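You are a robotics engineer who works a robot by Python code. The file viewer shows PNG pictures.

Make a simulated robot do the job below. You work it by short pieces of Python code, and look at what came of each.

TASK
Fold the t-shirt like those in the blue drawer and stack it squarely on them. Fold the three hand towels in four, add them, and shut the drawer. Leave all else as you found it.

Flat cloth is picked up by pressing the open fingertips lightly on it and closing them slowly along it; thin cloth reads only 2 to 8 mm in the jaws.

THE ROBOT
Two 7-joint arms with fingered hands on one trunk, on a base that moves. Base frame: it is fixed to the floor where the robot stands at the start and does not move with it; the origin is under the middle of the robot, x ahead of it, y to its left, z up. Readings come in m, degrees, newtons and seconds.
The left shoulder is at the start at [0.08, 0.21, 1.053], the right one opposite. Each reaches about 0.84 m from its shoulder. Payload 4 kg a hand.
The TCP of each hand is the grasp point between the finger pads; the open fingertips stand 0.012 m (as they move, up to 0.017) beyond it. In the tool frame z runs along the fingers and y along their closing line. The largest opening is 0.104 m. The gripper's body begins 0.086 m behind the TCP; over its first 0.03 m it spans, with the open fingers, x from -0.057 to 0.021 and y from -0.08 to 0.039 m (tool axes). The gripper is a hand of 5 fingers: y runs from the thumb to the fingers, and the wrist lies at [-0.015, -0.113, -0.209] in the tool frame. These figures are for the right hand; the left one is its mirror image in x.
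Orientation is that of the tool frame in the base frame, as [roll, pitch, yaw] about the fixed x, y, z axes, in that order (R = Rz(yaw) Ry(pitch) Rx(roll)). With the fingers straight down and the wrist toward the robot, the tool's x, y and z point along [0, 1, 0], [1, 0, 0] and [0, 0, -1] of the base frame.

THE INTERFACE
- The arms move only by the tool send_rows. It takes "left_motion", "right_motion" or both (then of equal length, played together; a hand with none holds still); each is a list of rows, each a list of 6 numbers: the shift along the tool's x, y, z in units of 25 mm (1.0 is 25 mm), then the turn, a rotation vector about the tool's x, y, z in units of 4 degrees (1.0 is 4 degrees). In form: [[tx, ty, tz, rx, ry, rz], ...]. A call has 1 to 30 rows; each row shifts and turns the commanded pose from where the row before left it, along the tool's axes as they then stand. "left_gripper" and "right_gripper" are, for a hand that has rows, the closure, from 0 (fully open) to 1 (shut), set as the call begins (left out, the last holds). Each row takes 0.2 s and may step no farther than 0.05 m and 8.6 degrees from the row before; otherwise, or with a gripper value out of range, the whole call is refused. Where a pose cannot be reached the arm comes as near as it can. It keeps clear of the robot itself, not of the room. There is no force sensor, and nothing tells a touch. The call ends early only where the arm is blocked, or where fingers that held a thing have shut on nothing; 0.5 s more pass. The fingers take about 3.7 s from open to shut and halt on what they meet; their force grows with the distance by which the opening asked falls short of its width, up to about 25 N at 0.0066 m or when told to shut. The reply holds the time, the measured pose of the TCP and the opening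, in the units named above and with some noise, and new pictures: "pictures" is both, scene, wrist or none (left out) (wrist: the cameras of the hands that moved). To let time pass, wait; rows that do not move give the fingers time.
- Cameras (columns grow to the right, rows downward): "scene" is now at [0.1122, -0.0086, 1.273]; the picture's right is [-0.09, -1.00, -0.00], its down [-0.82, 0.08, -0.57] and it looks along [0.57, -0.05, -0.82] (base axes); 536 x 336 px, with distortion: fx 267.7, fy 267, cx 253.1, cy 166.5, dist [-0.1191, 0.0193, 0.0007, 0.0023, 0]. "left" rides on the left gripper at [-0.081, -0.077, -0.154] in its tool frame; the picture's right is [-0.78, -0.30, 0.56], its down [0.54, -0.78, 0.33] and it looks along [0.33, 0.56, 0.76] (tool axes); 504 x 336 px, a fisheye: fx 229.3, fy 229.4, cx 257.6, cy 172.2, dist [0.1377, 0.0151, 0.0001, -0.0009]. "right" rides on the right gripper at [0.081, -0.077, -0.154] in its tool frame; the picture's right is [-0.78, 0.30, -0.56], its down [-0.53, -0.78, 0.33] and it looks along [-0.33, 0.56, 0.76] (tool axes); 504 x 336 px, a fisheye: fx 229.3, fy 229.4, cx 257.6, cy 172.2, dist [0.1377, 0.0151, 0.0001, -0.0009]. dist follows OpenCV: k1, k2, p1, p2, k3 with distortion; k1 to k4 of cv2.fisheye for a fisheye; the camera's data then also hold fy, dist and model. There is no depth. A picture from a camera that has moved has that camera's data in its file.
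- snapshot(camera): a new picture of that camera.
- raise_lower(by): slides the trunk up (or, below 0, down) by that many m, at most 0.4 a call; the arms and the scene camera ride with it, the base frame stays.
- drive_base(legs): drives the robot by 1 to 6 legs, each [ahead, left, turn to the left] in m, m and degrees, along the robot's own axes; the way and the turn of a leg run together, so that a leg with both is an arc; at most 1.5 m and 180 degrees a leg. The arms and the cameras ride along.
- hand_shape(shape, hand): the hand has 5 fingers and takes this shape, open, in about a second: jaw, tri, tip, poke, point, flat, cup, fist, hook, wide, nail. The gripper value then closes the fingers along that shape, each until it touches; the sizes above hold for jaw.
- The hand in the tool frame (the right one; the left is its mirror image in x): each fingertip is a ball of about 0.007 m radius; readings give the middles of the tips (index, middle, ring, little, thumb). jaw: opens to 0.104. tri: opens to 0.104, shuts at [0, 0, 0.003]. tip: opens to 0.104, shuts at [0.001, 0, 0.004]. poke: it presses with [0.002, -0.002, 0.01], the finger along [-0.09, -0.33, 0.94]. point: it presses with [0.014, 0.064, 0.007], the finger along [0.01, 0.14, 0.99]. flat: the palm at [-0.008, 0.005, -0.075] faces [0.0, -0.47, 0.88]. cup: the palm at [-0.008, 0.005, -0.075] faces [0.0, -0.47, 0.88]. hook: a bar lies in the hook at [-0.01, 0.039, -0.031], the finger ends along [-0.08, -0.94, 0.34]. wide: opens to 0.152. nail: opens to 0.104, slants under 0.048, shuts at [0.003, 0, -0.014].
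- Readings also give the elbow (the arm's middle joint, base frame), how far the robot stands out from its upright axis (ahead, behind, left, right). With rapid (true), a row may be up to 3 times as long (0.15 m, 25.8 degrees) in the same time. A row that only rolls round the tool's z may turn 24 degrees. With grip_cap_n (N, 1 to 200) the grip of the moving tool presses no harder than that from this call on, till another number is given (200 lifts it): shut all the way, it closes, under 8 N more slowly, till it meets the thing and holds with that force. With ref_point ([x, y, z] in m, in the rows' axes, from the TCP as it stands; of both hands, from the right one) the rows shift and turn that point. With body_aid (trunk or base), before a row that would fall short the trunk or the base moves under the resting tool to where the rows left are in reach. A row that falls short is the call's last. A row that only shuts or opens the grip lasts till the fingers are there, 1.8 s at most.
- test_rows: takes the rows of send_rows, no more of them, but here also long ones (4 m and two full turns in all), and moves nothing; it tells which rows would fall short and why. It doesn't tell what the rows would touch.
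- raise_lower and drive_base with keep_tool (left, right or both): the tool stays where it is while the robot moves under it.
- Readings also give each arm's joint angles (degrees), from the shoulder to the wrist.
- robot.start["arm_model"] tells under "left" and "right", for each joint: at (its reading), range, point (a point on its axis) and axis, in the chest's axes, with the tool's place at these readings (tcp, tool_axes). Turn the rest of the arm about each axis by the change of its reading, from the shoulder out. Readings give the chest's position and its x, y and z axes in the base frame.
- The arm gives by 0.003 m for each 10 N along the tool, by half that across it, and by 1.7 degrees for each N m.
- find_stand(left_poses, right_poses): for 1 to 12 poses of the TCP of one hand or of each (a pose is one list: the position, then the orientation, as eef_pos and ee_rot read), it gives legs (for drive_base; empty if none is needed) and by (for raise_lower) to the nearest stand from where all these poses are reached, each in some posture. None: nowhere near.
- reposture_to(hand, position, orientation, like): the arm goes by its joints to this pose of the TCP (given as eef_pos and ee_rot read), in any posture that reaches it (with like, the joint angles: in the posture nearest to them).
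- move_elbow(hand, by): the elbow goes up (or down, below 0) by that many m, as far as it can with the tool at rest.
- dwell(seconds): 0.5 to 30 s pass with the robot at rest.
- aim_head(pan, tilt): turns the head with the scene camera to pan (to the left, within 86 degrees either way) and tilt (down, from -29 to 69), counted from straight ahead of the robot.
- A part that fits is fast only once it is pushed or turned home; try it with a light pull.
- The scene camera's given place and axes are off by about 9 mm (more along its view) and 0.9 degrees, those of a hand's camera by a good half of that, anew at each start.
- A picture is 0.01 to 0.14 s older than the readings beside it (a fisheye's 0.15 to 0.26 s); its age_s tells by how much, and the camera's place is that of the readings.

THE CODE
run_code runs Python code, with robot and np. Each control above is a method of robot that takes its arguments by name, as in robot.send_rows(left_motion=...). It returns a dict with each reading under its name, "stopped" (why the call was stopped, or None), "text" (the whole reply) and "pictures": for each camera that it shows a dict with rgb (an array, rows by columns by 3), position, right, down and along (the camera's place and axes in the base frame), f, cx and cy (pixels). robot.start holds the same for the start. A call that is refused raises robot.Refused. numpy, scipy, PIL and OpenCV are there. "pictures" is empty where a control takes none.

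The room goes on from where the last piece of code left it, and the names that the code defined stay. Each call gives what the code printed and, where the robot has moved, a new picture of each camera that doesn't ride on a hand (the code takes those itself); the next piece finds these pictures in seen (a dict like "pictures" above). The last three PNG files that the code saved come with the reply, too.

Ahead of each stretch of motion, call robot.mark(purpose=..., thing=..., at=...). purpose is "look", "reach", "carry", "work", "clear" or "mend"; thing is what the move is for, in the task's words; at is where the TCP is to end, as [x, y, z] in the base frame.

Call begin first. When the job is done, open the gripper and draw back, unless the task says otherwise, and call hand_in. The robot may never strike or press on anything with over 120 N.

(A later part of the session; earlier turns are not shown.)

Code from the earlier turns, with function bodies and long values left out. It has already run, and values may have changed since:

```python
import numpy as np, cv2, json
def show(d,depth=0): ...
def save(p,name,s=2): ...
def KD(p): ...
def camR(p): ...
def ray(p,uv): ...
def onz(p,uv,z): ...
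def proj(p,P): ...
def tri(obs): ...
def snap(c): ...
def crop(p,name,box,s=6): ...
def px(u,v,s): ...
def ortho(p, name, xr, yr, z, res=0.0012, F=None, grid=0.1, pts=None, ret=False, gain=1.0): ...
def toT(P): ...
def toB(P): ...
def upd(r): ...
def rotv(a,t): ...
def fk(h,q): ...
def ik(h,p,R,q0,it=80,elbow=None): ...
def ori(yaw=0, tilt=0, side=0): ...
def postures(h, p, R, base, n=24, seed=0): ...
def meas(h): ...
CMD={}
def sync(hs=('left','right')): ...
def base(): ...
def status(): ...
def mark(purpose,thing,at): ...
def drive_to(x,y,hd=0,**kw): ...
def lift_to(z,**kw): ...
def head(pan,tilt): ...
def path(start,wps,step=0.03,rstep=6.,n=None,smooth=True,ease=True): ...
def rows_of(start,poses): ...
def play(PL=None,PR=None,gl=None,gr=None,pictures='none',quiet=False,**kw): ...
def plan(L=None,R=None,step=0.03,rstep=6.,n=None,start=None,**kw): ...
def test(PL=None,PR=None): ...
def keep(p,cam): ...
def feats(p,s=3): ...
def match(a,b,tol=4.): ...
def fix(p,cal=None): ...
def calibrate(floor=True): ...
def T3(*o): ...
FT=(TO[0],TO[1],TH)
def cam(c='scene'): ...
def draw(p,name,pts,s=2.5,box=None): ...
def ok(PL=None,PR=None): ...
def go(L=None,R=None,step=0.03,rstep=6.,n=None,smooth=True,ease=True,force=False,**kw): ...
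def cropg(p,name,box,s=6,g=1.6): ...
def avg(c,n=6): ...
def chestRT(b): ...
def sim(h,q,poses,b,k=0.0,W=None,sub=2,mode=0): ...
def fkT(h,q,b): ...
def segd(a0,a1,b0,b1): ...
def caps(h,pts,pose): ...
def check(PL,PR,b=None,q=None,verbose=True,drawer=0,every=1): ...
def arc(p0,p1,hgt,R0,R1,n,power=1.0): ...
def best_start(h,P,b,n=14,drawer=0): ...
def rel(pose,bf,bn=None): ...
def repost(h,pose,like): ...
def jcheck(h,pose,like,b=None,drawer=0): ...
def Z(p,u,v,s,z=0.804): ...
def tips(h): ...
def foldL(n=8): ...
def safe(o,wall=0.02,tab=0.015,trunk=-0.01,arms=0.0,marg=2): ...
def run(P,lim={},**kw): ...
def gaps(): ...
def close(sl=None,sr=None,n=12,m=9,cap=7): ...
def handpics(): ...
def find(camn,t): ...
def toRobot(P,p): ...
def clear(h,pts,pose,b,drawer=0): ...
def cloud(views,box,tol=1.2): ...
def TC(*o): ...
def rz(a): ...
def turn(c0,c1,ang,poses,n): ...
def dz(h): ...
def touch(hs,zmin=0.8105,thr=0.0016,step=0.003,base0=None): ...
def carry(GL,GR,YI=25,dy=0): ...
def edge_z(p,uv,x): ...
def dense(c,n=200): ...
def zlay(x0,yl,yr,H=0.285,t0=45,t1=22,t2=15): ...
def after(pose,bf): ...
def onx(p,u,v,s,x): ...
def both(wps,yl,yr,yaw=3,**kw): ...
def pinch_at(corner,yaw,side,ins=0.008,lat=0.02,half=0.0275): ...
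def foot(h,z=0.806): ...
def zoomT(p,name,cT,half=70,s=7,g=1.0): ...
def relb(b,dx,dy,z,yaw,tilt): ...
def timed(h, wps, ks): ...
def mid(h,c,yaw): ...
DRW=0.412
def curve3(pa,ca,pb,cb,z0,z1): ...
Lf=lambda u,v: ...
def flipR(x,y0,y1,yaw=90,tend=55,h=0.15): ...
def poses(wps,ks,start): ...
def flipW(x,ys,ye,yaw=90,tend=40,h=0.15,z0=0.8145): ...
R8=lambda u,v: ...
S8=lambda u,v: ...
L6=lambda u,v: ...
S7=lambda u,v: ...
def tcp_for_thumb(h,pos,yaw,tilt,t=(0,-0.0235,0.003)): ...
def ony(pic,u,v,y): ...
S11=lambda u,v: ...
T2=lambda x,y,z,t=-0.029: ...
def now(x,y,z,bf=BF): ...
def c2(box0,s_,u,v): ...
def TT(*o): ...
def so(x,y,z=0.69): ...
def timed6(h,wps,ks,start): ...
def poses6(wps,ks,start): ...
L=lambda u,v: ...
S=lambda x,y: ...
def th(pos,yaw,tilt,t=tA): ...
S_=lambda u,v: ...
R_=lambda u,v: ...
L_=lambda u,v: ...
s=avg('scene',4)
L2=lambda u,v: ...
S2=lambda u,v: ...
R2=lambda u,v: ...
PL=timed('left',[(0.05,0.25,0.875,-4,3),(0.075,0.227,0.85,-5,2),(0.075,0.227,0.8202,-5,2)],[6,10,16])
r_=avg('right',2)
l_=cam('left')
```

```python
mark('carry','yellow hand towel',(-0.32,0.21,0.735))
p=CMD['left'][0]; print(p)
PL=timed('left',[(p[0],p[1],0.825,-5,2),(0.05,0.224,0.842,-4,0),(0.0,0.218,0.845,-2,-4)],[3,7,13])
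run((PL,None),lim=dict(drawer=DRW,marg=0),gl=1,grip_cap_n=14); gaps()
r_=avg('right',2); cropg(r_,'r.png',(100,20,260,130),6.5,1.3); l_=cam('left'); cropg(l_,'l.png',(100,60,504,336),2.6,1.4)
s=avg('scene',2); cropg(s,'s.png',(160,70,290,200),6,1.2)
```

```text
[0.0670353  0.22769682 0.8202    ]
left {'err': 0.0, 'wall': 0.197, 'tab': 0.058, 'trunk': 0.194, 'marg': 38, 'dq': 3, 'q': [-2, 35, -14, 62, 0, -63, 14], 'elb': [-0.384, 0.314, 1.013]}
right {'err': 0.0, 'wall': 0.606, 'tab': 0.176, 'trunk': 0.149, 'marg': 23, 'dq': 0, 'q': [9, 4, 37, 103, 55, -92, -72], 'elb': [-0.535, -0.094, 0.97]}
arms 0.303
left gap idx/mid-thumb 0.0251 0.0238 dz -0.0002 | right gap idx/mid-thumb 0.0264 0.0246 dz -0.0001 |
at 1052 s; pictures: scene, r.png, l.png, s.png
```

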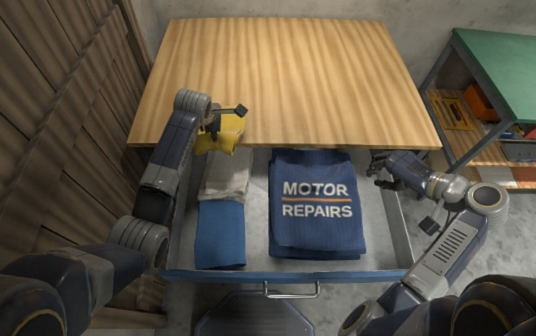

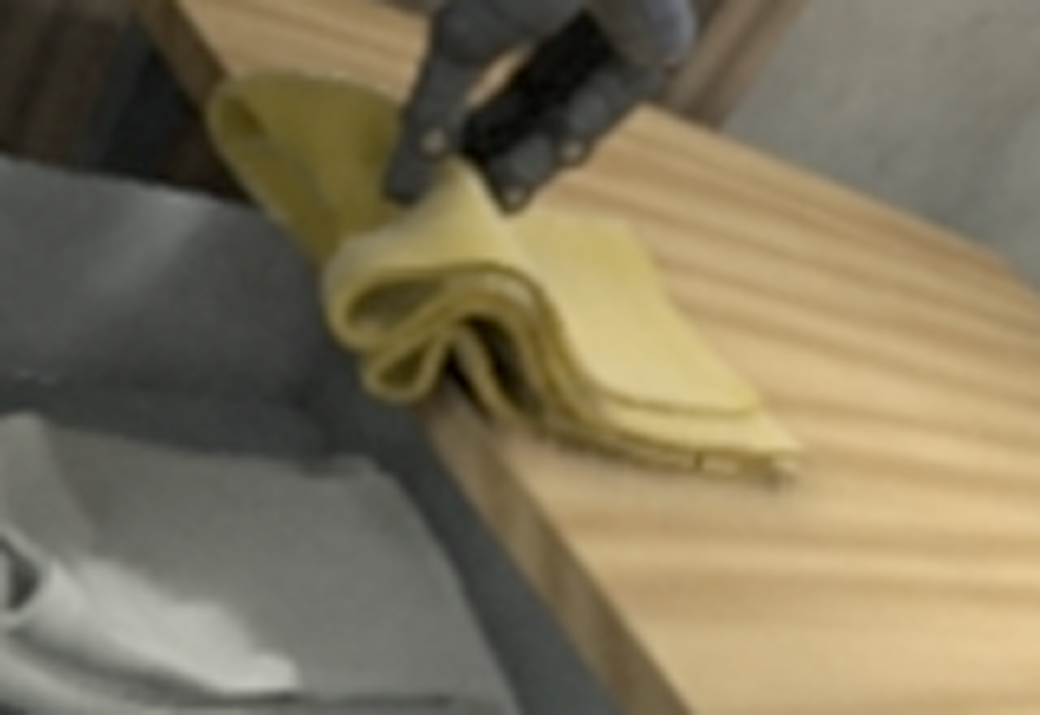

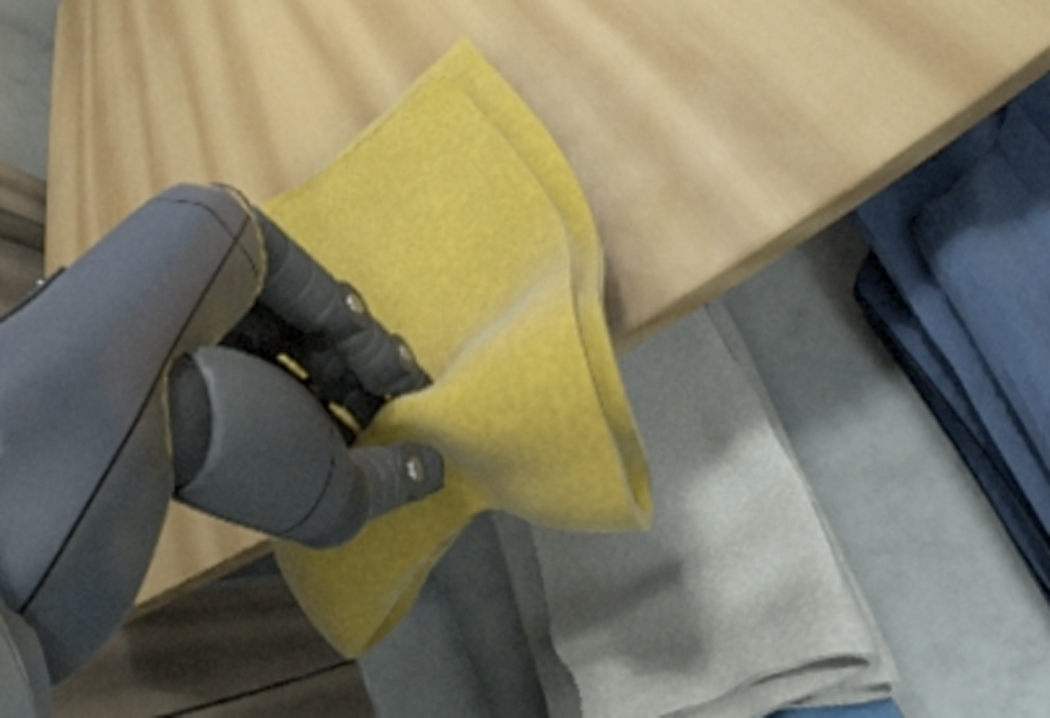

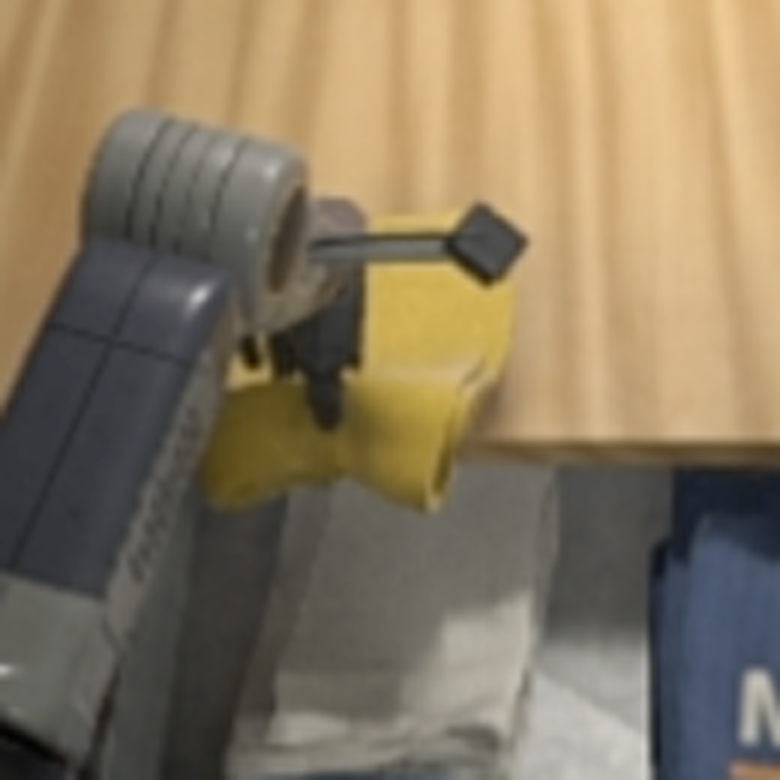

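```python
PL=timed('left',[(-0.06,0.213,0.83,0,-9),(-0.115,0.21,0.80,0,-14)],[6,12])
run((PL,None),lim=dict(drawer=DRW,marg=0)); gaps()
r_=avg('right',2); cropg(r_,'r.png',(40,20,230,160),5.5,1.3); l_=cam('left'); cropg(l_,'l.png',(100,60,504,336),2.6,1.4)
s=avg('scene',2); cropg(s,'s.png',(150,100,290,260),5,1.2)
```

```text
left {'err': 0.0, 'wall': 0.197, 'tab': 0.085, 'trunk': 0.175, 'marg': 41, 'dq': 2, 'q': [-3, 20, -15, 77, -2, -74, 18], 'elb': [-0.457, 0.315, 0.981]}
right {'err': 0.0, 'wall': 0.606, 'tab': 0.176, 'trunk': 0.149, 'marg': 23, 'dq': 0, 'q': [9, 4, 37, 103, 55, -92, -72], 'elb': [-0.535, -0.094, 0.97]}
arms 0.27
left gap idx/mid-thumb 0.0252 0.0241 dz 0.0 | right gap idx/mid-thumb 0.0264 0.0246 dz 0.0 |
at 1055 s; pictures: scene, r.png, l.png, s.png
```

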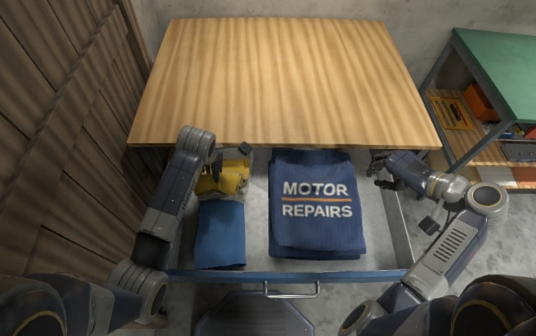

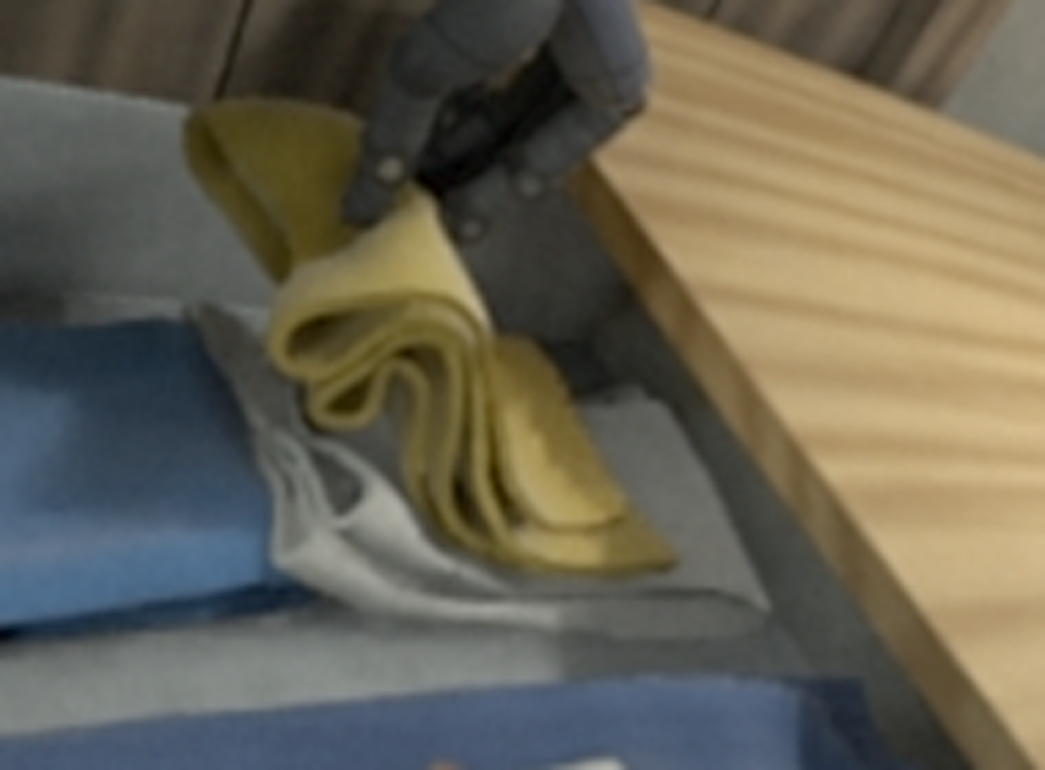

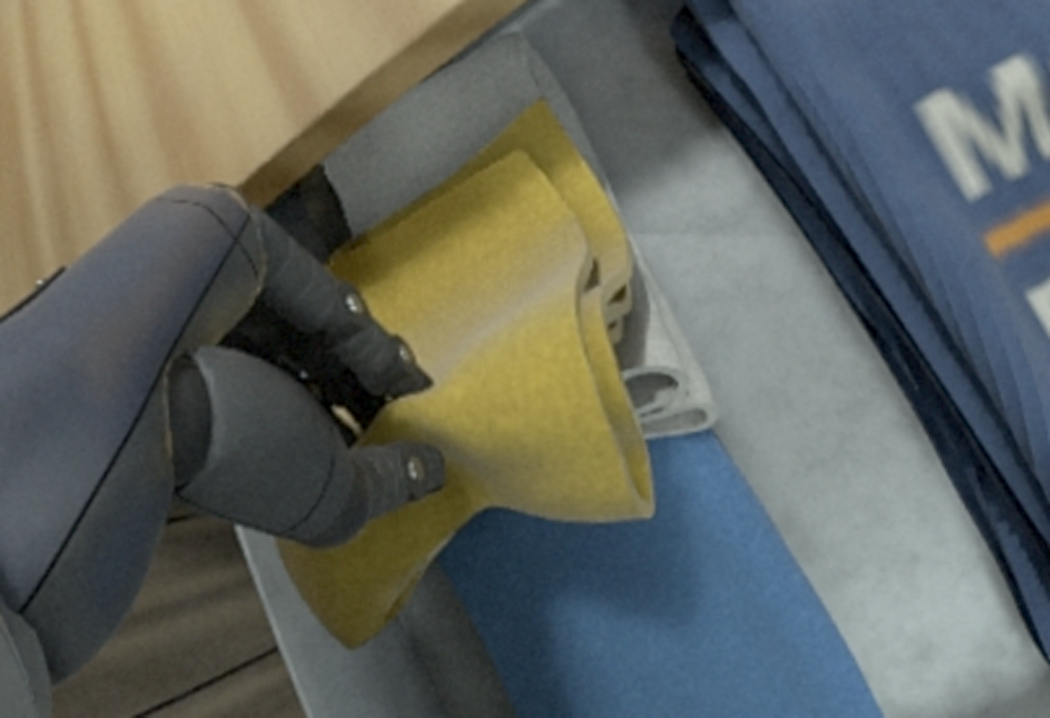

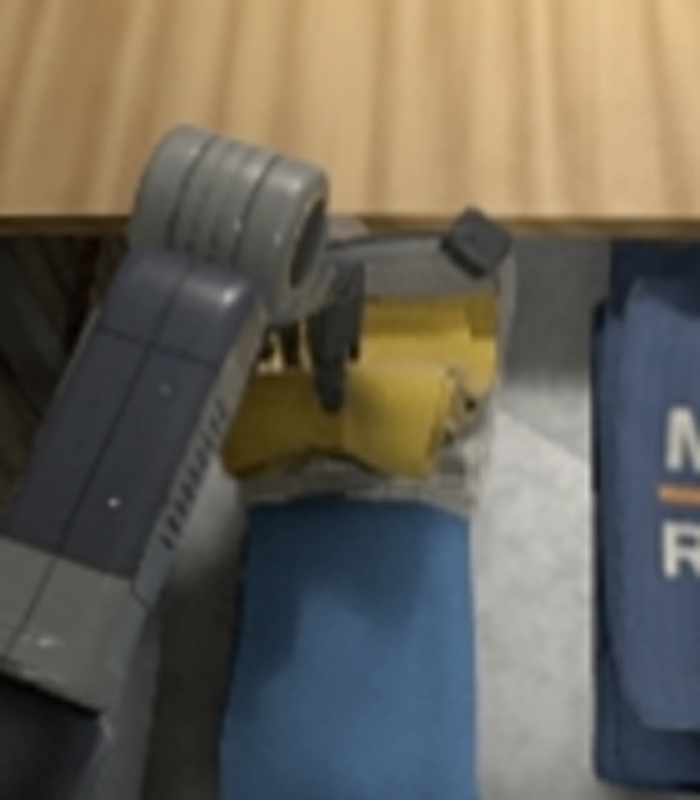

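```python
PL=timed('left',[(-0.205,0.208,0.802,1,-16)],[12])
run((PL,None),lim=dict(drawer=DRW,marg=0)); gaps()
r_=avg('right',2); cropg(r_,'r.png',(10,20,200,160),5.5,1.3); l_=cam('left'); cropg(l_,'l.png',(100,60,504,336),2.6,1.4)
s=avg('scene',2); cropg(s,'s.png',(150,120,290,280),5,1.2)
```

```text
left {'err': 0.0, 'wall': 0.193, 'tab': 0.103, 'trunk': 0.156, 'marg': 36, 'dq': 2, 'q': [-3, 5, -15, 94, -6, -79, 20], 'elb': [-0.534, 0.319, 0.969]}
right {'err': 0.0, 'wall': 0.606, 'tab': 0.176, 'trunk': 0.15, 'marg': 23, 'dq': 0, 'q': [9, 4, 37, 103, 55, -92, -72], 'elb': [-0.534, -0.094, 0.97]}
arms 0.266
left gap idx/mid-thumb 0.0236 0.0225 dz 0.0 | right gap idx/mid-thumb 0.0264 0.0246 dz -0.0001 |
at 1058 s; pictures: scene, r.png, l.png, s.png
```

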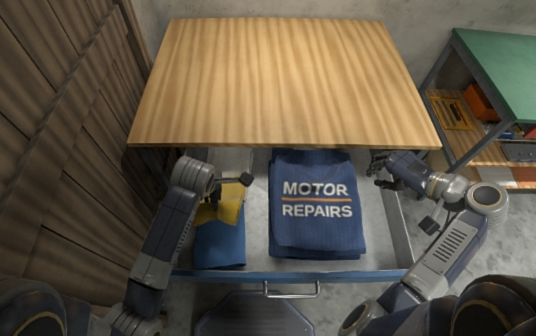

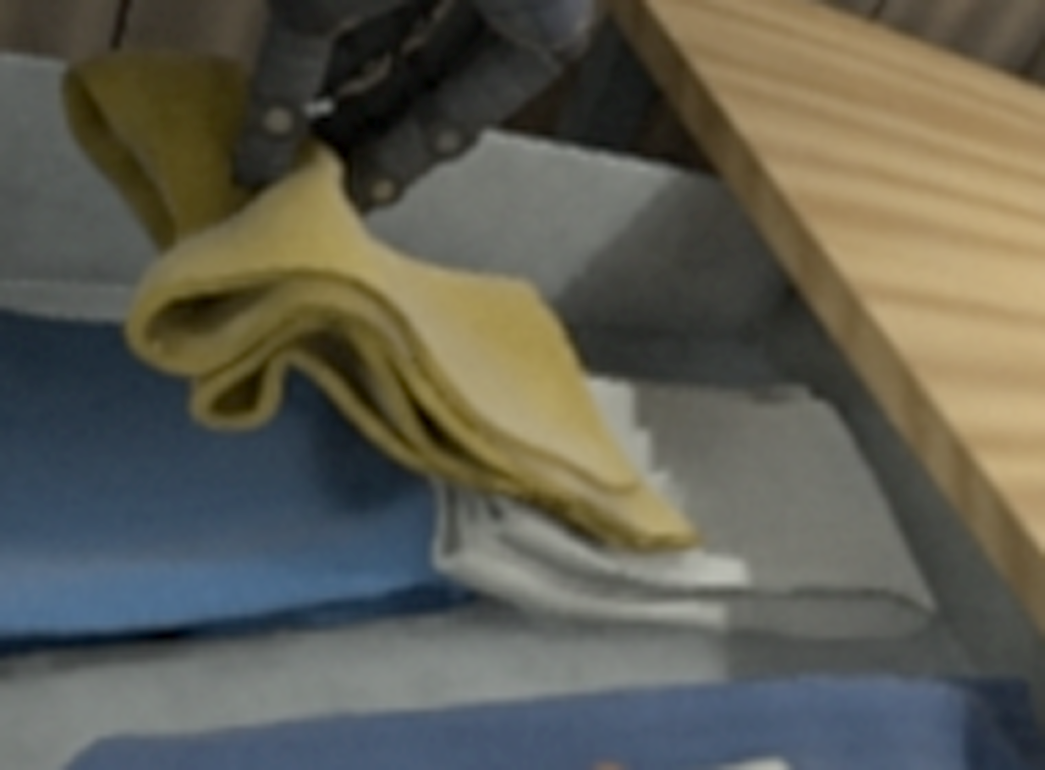

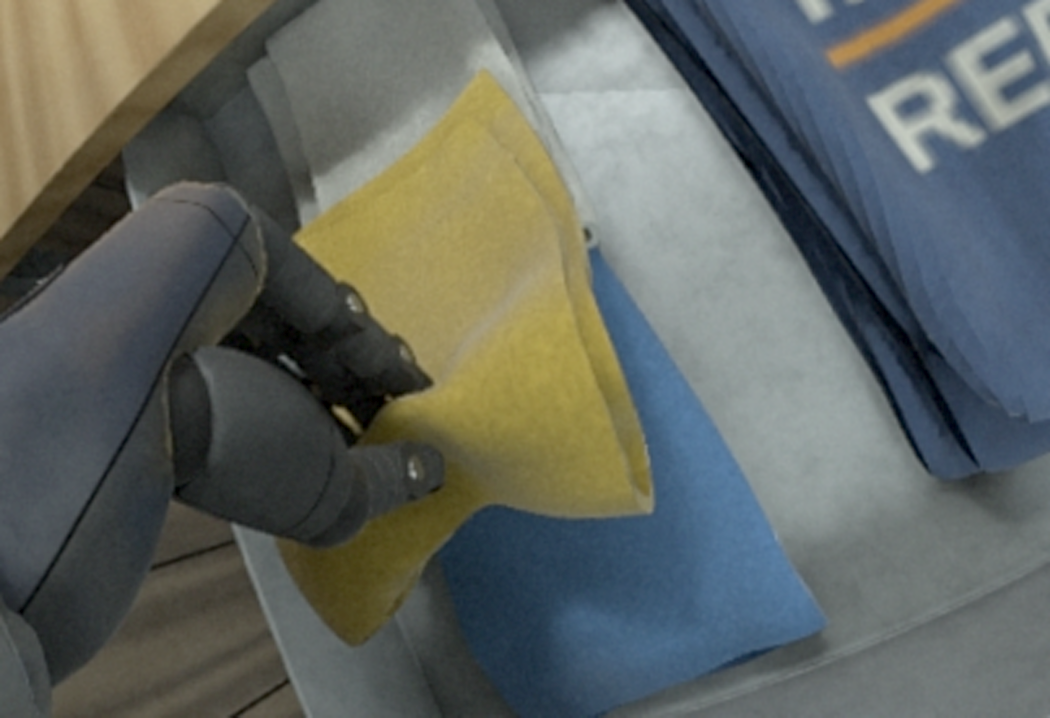

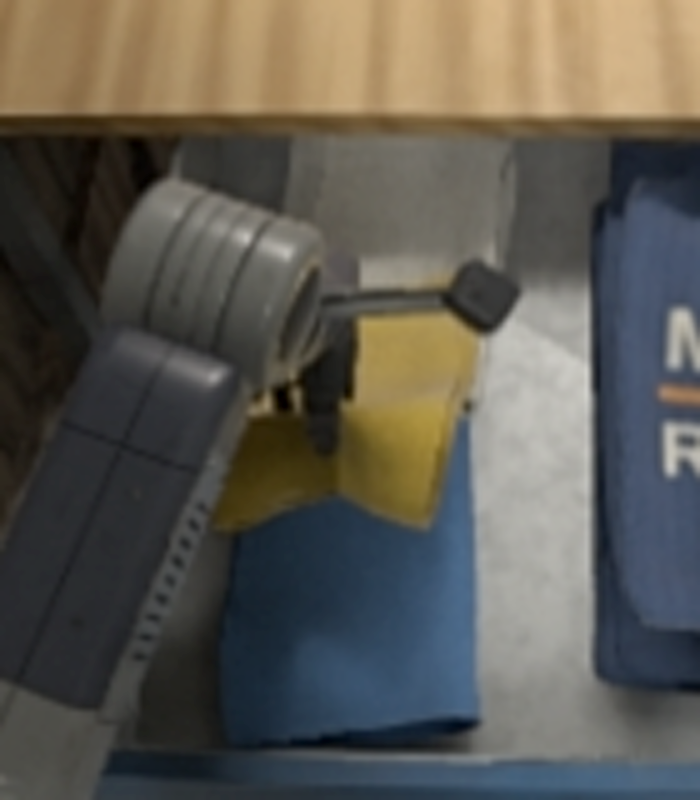

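```python
r_=avg('right',5); l_=avg('left',3); s=avg('scene',4)
def ony(p,uv,y):
    A=toT(onz(p,np.array(uv,float),0.70)); B=toT(onz(p,np.array(uv,float),0.80)); t=(y-A[1])/(B[1]-A[1]); return (A+t*(B-A)).round(3)
Rr=lambda u,v:c2((10,20),5.5,u,v); Ll=lambda u,v:c2((100,60),2.6,u,v); Ss=lambda u,v:c2((150,120),5,u,v)
print('upper loop right corner',TT((r_,Rr(130,325)),(l_,Ll(653,505))),TT((r_,Rr(130,325)),(s,Ss(430,525))))
print('left corner',TT((r_,Rr(66,85)),(l_,Ll(355,645))))
print('tail right',TT((r_,Rr(697,540)),(l_,Ll(486,70))))
print('tail left',TT((r_,Rr(530,282)),(l_,Ll(294,238))))
for y in(0.14,0.15,0.16): print('lower loop',y,ony(r_,Rr(235,428),y),ony(r_,Rr(192,400),y))
print('blue near right',TT((l_,Ll(825,625)),(s,Ss(480,720))))
cropg(r_,'r.png',(10,20,170,140),7,1.5)
```

```text
upper loop right corner (array([-0.267,  0.156,  0.789]), array([[0.8, 0.3],
       [0.1, 1.5]])) (array([-0.268,  0.155,  0.79 ]), array([[ 0.7, -0.2],
       [ 0. ,  0.4]]))
left corner (array([-0.272,  0.268,  0.796]), array([[ 0.,  0.],
       [-0.,  0.]]))
tail right (array([-0.073,  0.135,  0.722]), array([[ 0.3, -0.1],
       [ 0.3,  0.6]]))
tail left (array([-0.107,  0.248,  0.755]), array([[ 1.4, -0.2],
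       [ 1. ,  2.2]]))
lower loop 0.14 [-0.241  0.14   0.767] [-0.254  0.14   0.777]
lower loop 0.15 [-0.238  0.15   0.759] [-0.251  0.15   0.769]
lower loop 0.16 [-0.235  0.16   0.751] [-0.248  0.16   0.761]
blue near right (array([-0.353,  0.129,  0.708]), array([[-0.2,  0.1],
       [ 0.1,  0. ]]))
at 1058 s; pictures: r.png
```

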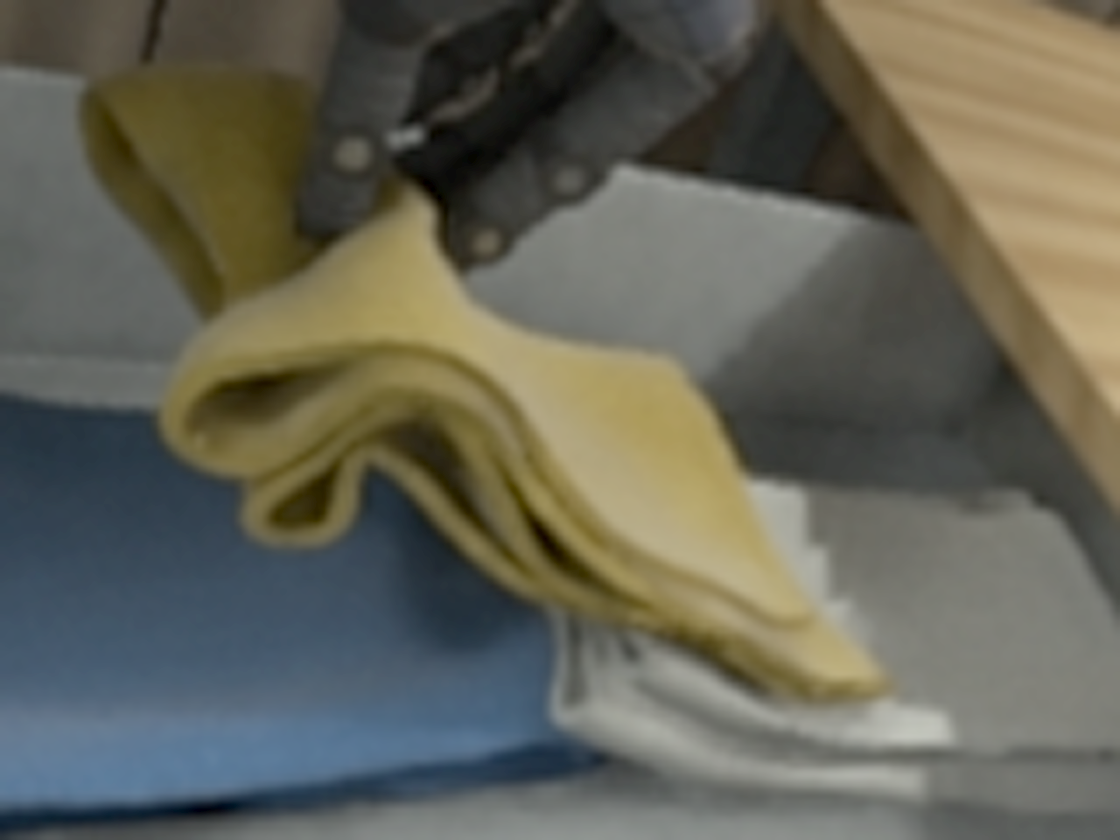

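```python
mark('carry','yellow hand towel',(-0.285,0.21,0.755))
PL=timed('left',[(-0.255,0.21,0.797,1,-18),(-0.280,0.21,0.772,1,-20),(-0.285,0.21,0.755,1,-20)],[7,12,16])
run((PL,None),lim=dict(drawer=DRW,marg=0)); gaps()
r_=avg('right',3); cropg(r_,'r.png',(0,30,160,160),7,1.5); l_=cam('left'); cropg(l_,'l.png',(100,60,504,336),2.6,1.4)
s=avg('scene',2); cropg(s,'s.png',(150,130,290,290),5,1.2)
```

```text
left {'err': 0.0, 'wall': 0.187, 'tab': 0.092, 'trunk': 0.13, 'marg': 35, 'dq': 1, 'q': [-4, -9, -15, 97, -9, -73, 22], 'elb': [-0.603, 0.325, 0.976]}
right {'err': 0.0, 'wall': 0.606, 'tab': 0.176, 'trunk': 0.15, 'marg': 24, 'dq': 0, 'q': [9, 4, 37, 103, 55, -91, -72], 'elb': [-0.534, -0.094, 0.97]}
arms 0.242
left gap idx/mid-thumb 0.0236 0.0216 dz 0.0 | right gap idx/mid-thumb 0.0264 0.0246 dz 0.0 |
at 1061 s; pictures: scene, r.png, l.png, s.png
```

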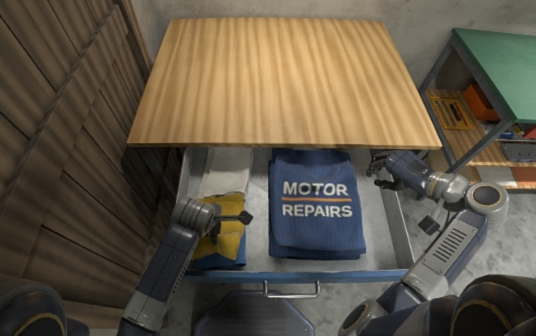

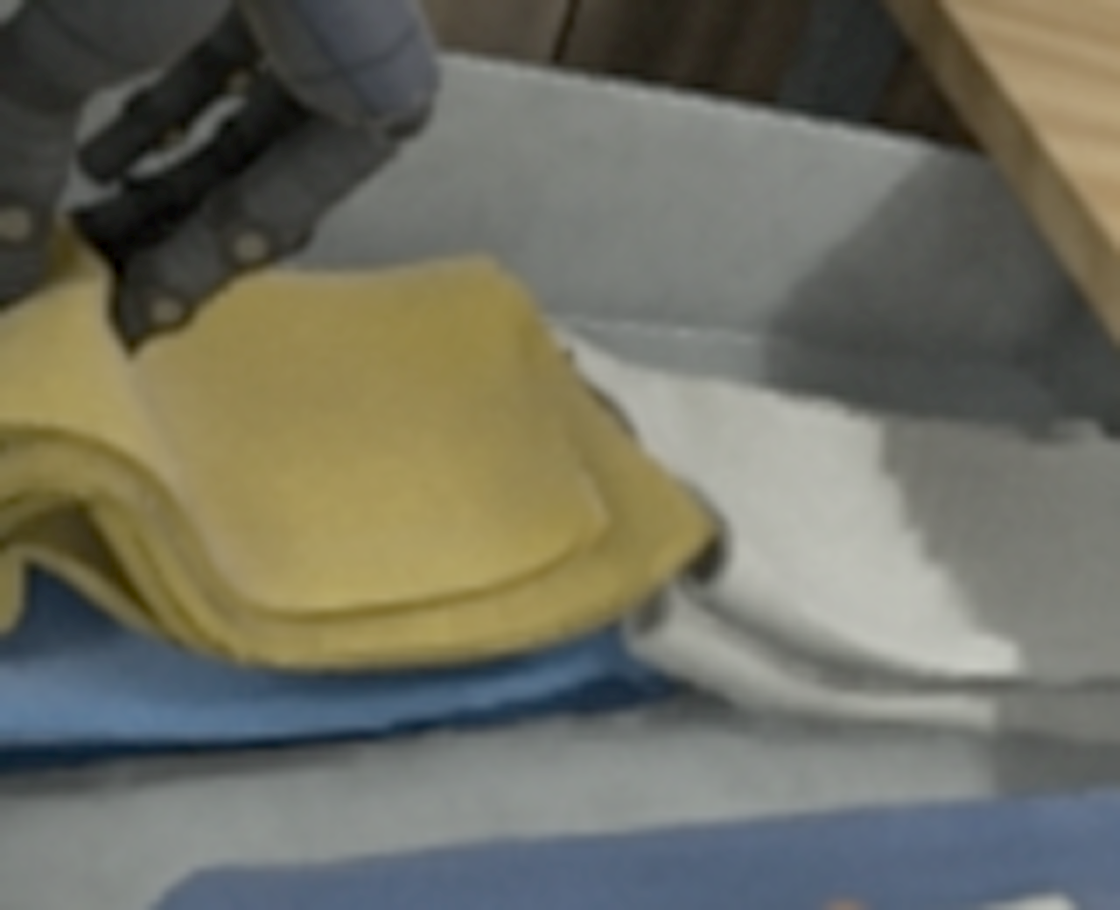

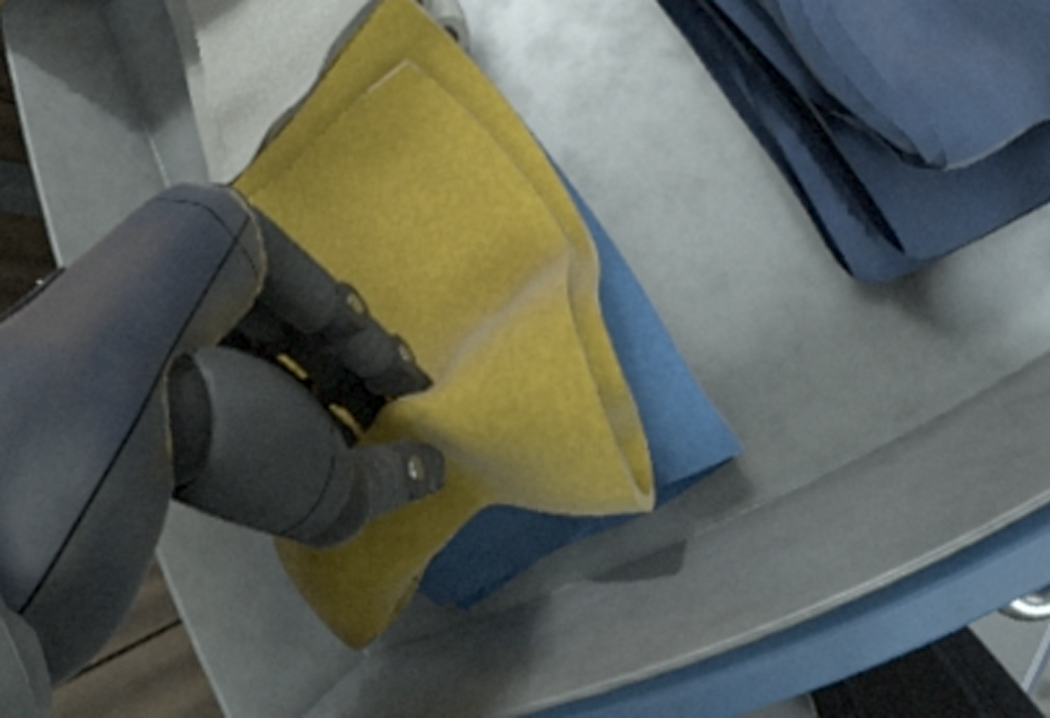

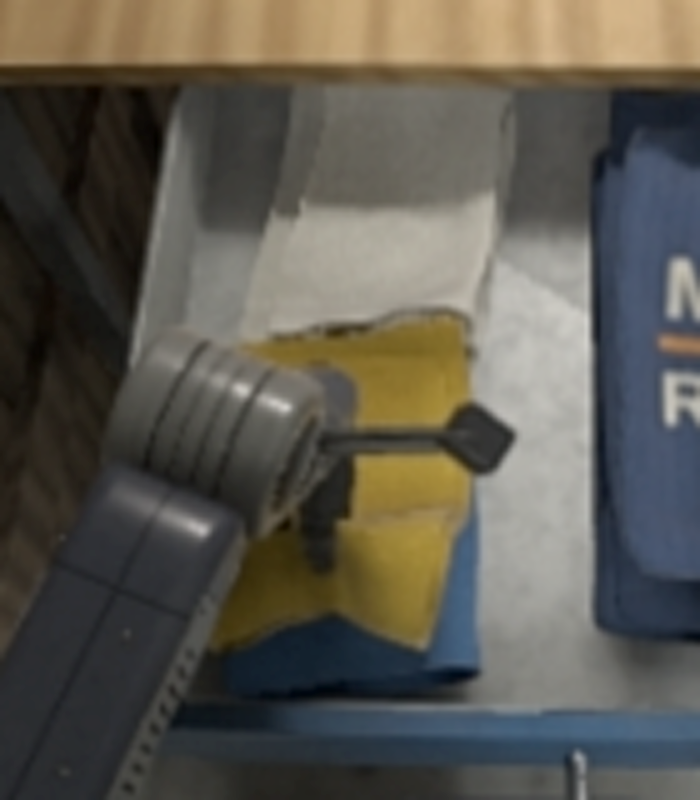

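```python
mark('clear','yellow hand towel',(-0.30,0.21,0.79))
PL=timed('left',[(-0.297,0.21,0.755,1,-14),(-0.303,0.21,0.762,1,-8)],[4,8])
run((PL,None),lim=dict(drawer=DRW,marg=0),gl=0.5); gaps()
r_=avg('right',3); cropg(r_,'r.png',(0,30,160,160),7,1.5); l_=cam('left'); cropg(l_,'l.png',(100,30,504,336),2.6,1.4)
s=avg('scene',2); cropg(s,'s.png',(150,130,290,290),5,1.2)
```

```text
left {'err': 0.0, 'wall': 0.178, 'tab': 0.068, 'trunk': 0.106, 'marg': 43, 'dq': 2, 'q': [-6, -21, -16, 104, -19, -58, 27], 'elb': [-0.666, 0.334, 0.997]}
right {'err': 0.0, 'wall': 0.606, 'tab': 0.176, 'trunk': 0.15, 'marg': 24, 'dq': 0, 'q': [9, 4, 37, 103, 55, -91, -72], 'elb': [-0.534, -0.094, 0.97]}
arms 0.206
left gap idx/mid-thumb 0.0671 0.0662 dz -0.0002 | right gap idx/mid-thumb 0.0264 0.0246 dz 0.0 |
at 1063 s; pictures: scene, r.png, l.png, s.png
```

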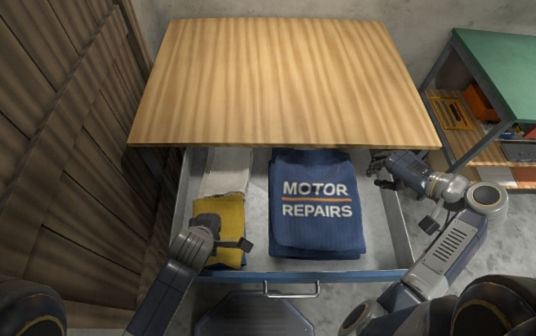

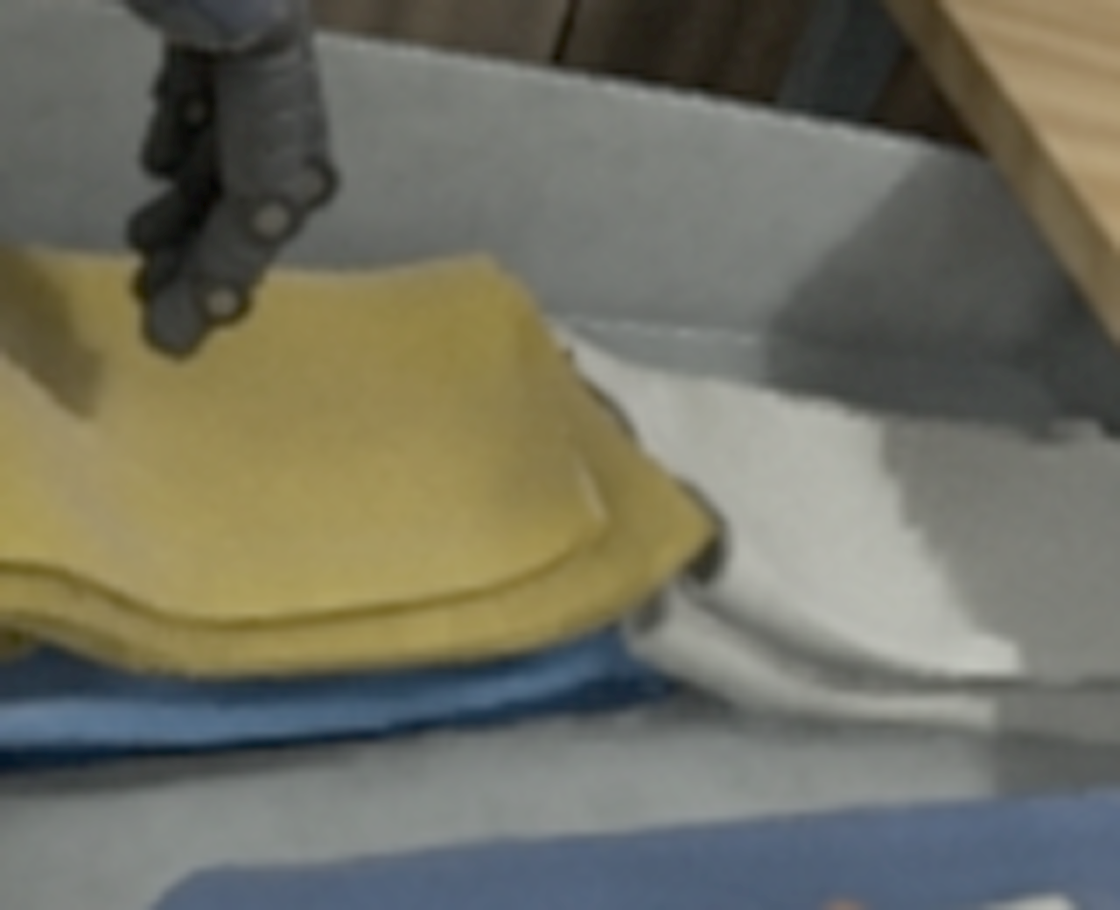

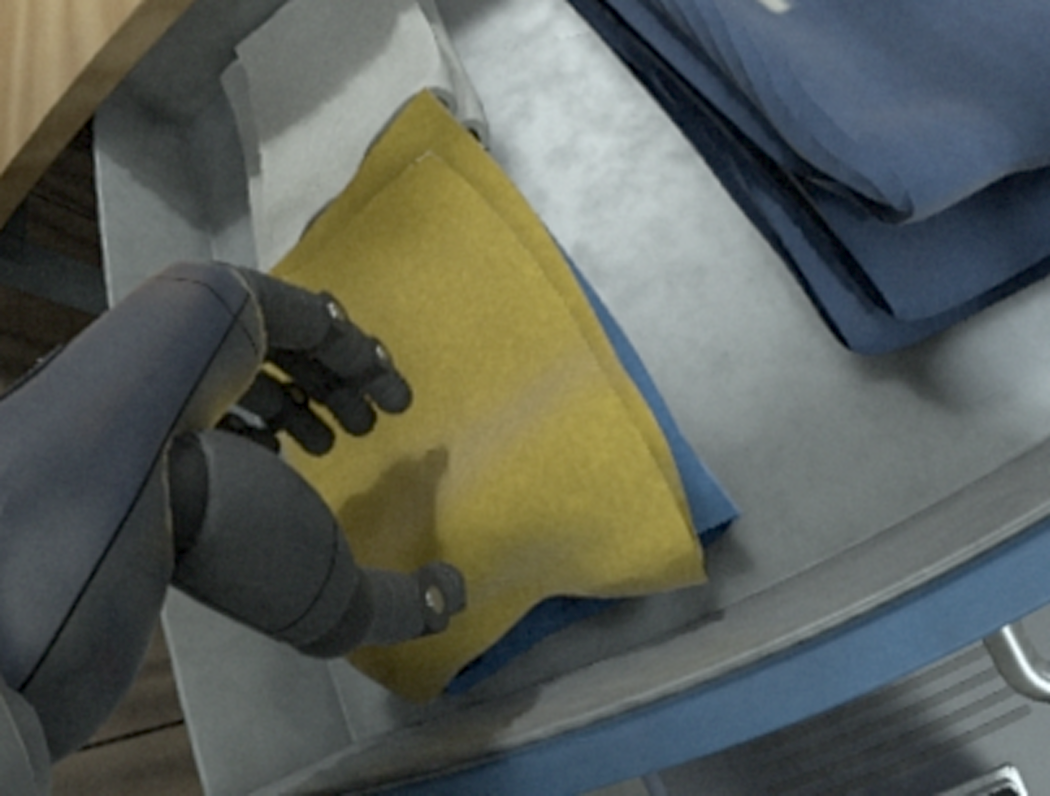

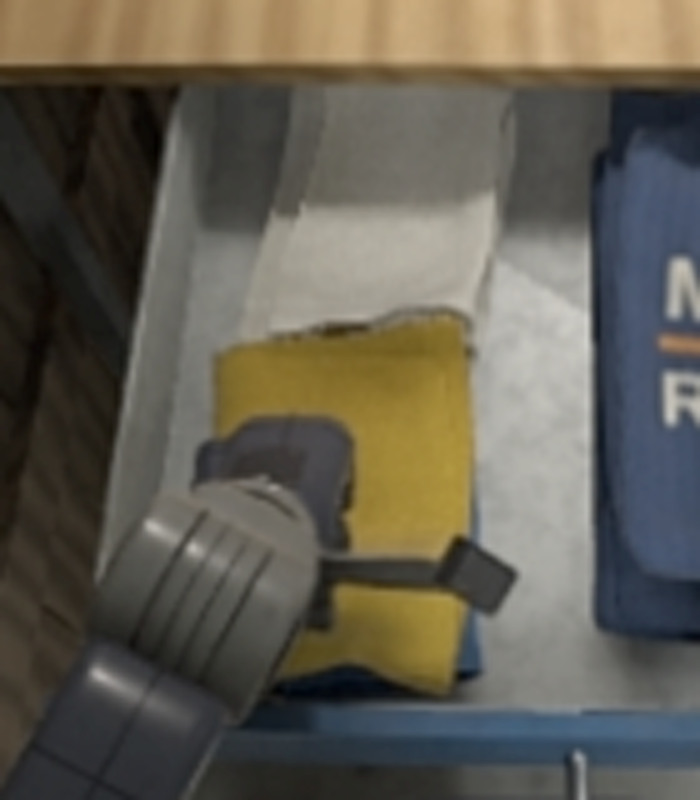

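```python
mark('clear','yellow hand towel',(-0.31,0.32,0.86))
PL=timed('left',[(-0.305,0.215,0.80,0,-4),(-0.31,0.32,0.86,-5,8)],[4,12])
run((PL,None),lim=dict(drawer=DRW,marg=0))
r_=avg('right',5); cropg(r_,'r.png',(0,30,160,160),7,1.5); l_=avg('left',4); cropg(l_,'l.png',(220,60,504,336),3.6,1.4)
s=avg('scene',5); cropg(s,'s.png',(150,130,290,290),6,1.2)
```

```text
left {'err': 0.0, 'wall': 0.131, 'tab': 0.074, 'trunk': 0.083, 'marg': 21, 'dq': 8, 'q': [-19, -43, 16, 126, 10, -39, 1], 'elb': [-0.748, 0.381, 1.063]}
right {'err': 0.0, 'wall': 0.606, 'tab': 0.176, 'trunk': 0.15, 'marg': 24, 'dq': 0, 'q': [9, 4, 37, 103, 55, -91, -72], 'elb': [-0.534, -0.094, 0.97]}
arms 0.199
at 1066 s; pictures: scene, r.png, l.png, s.png
```

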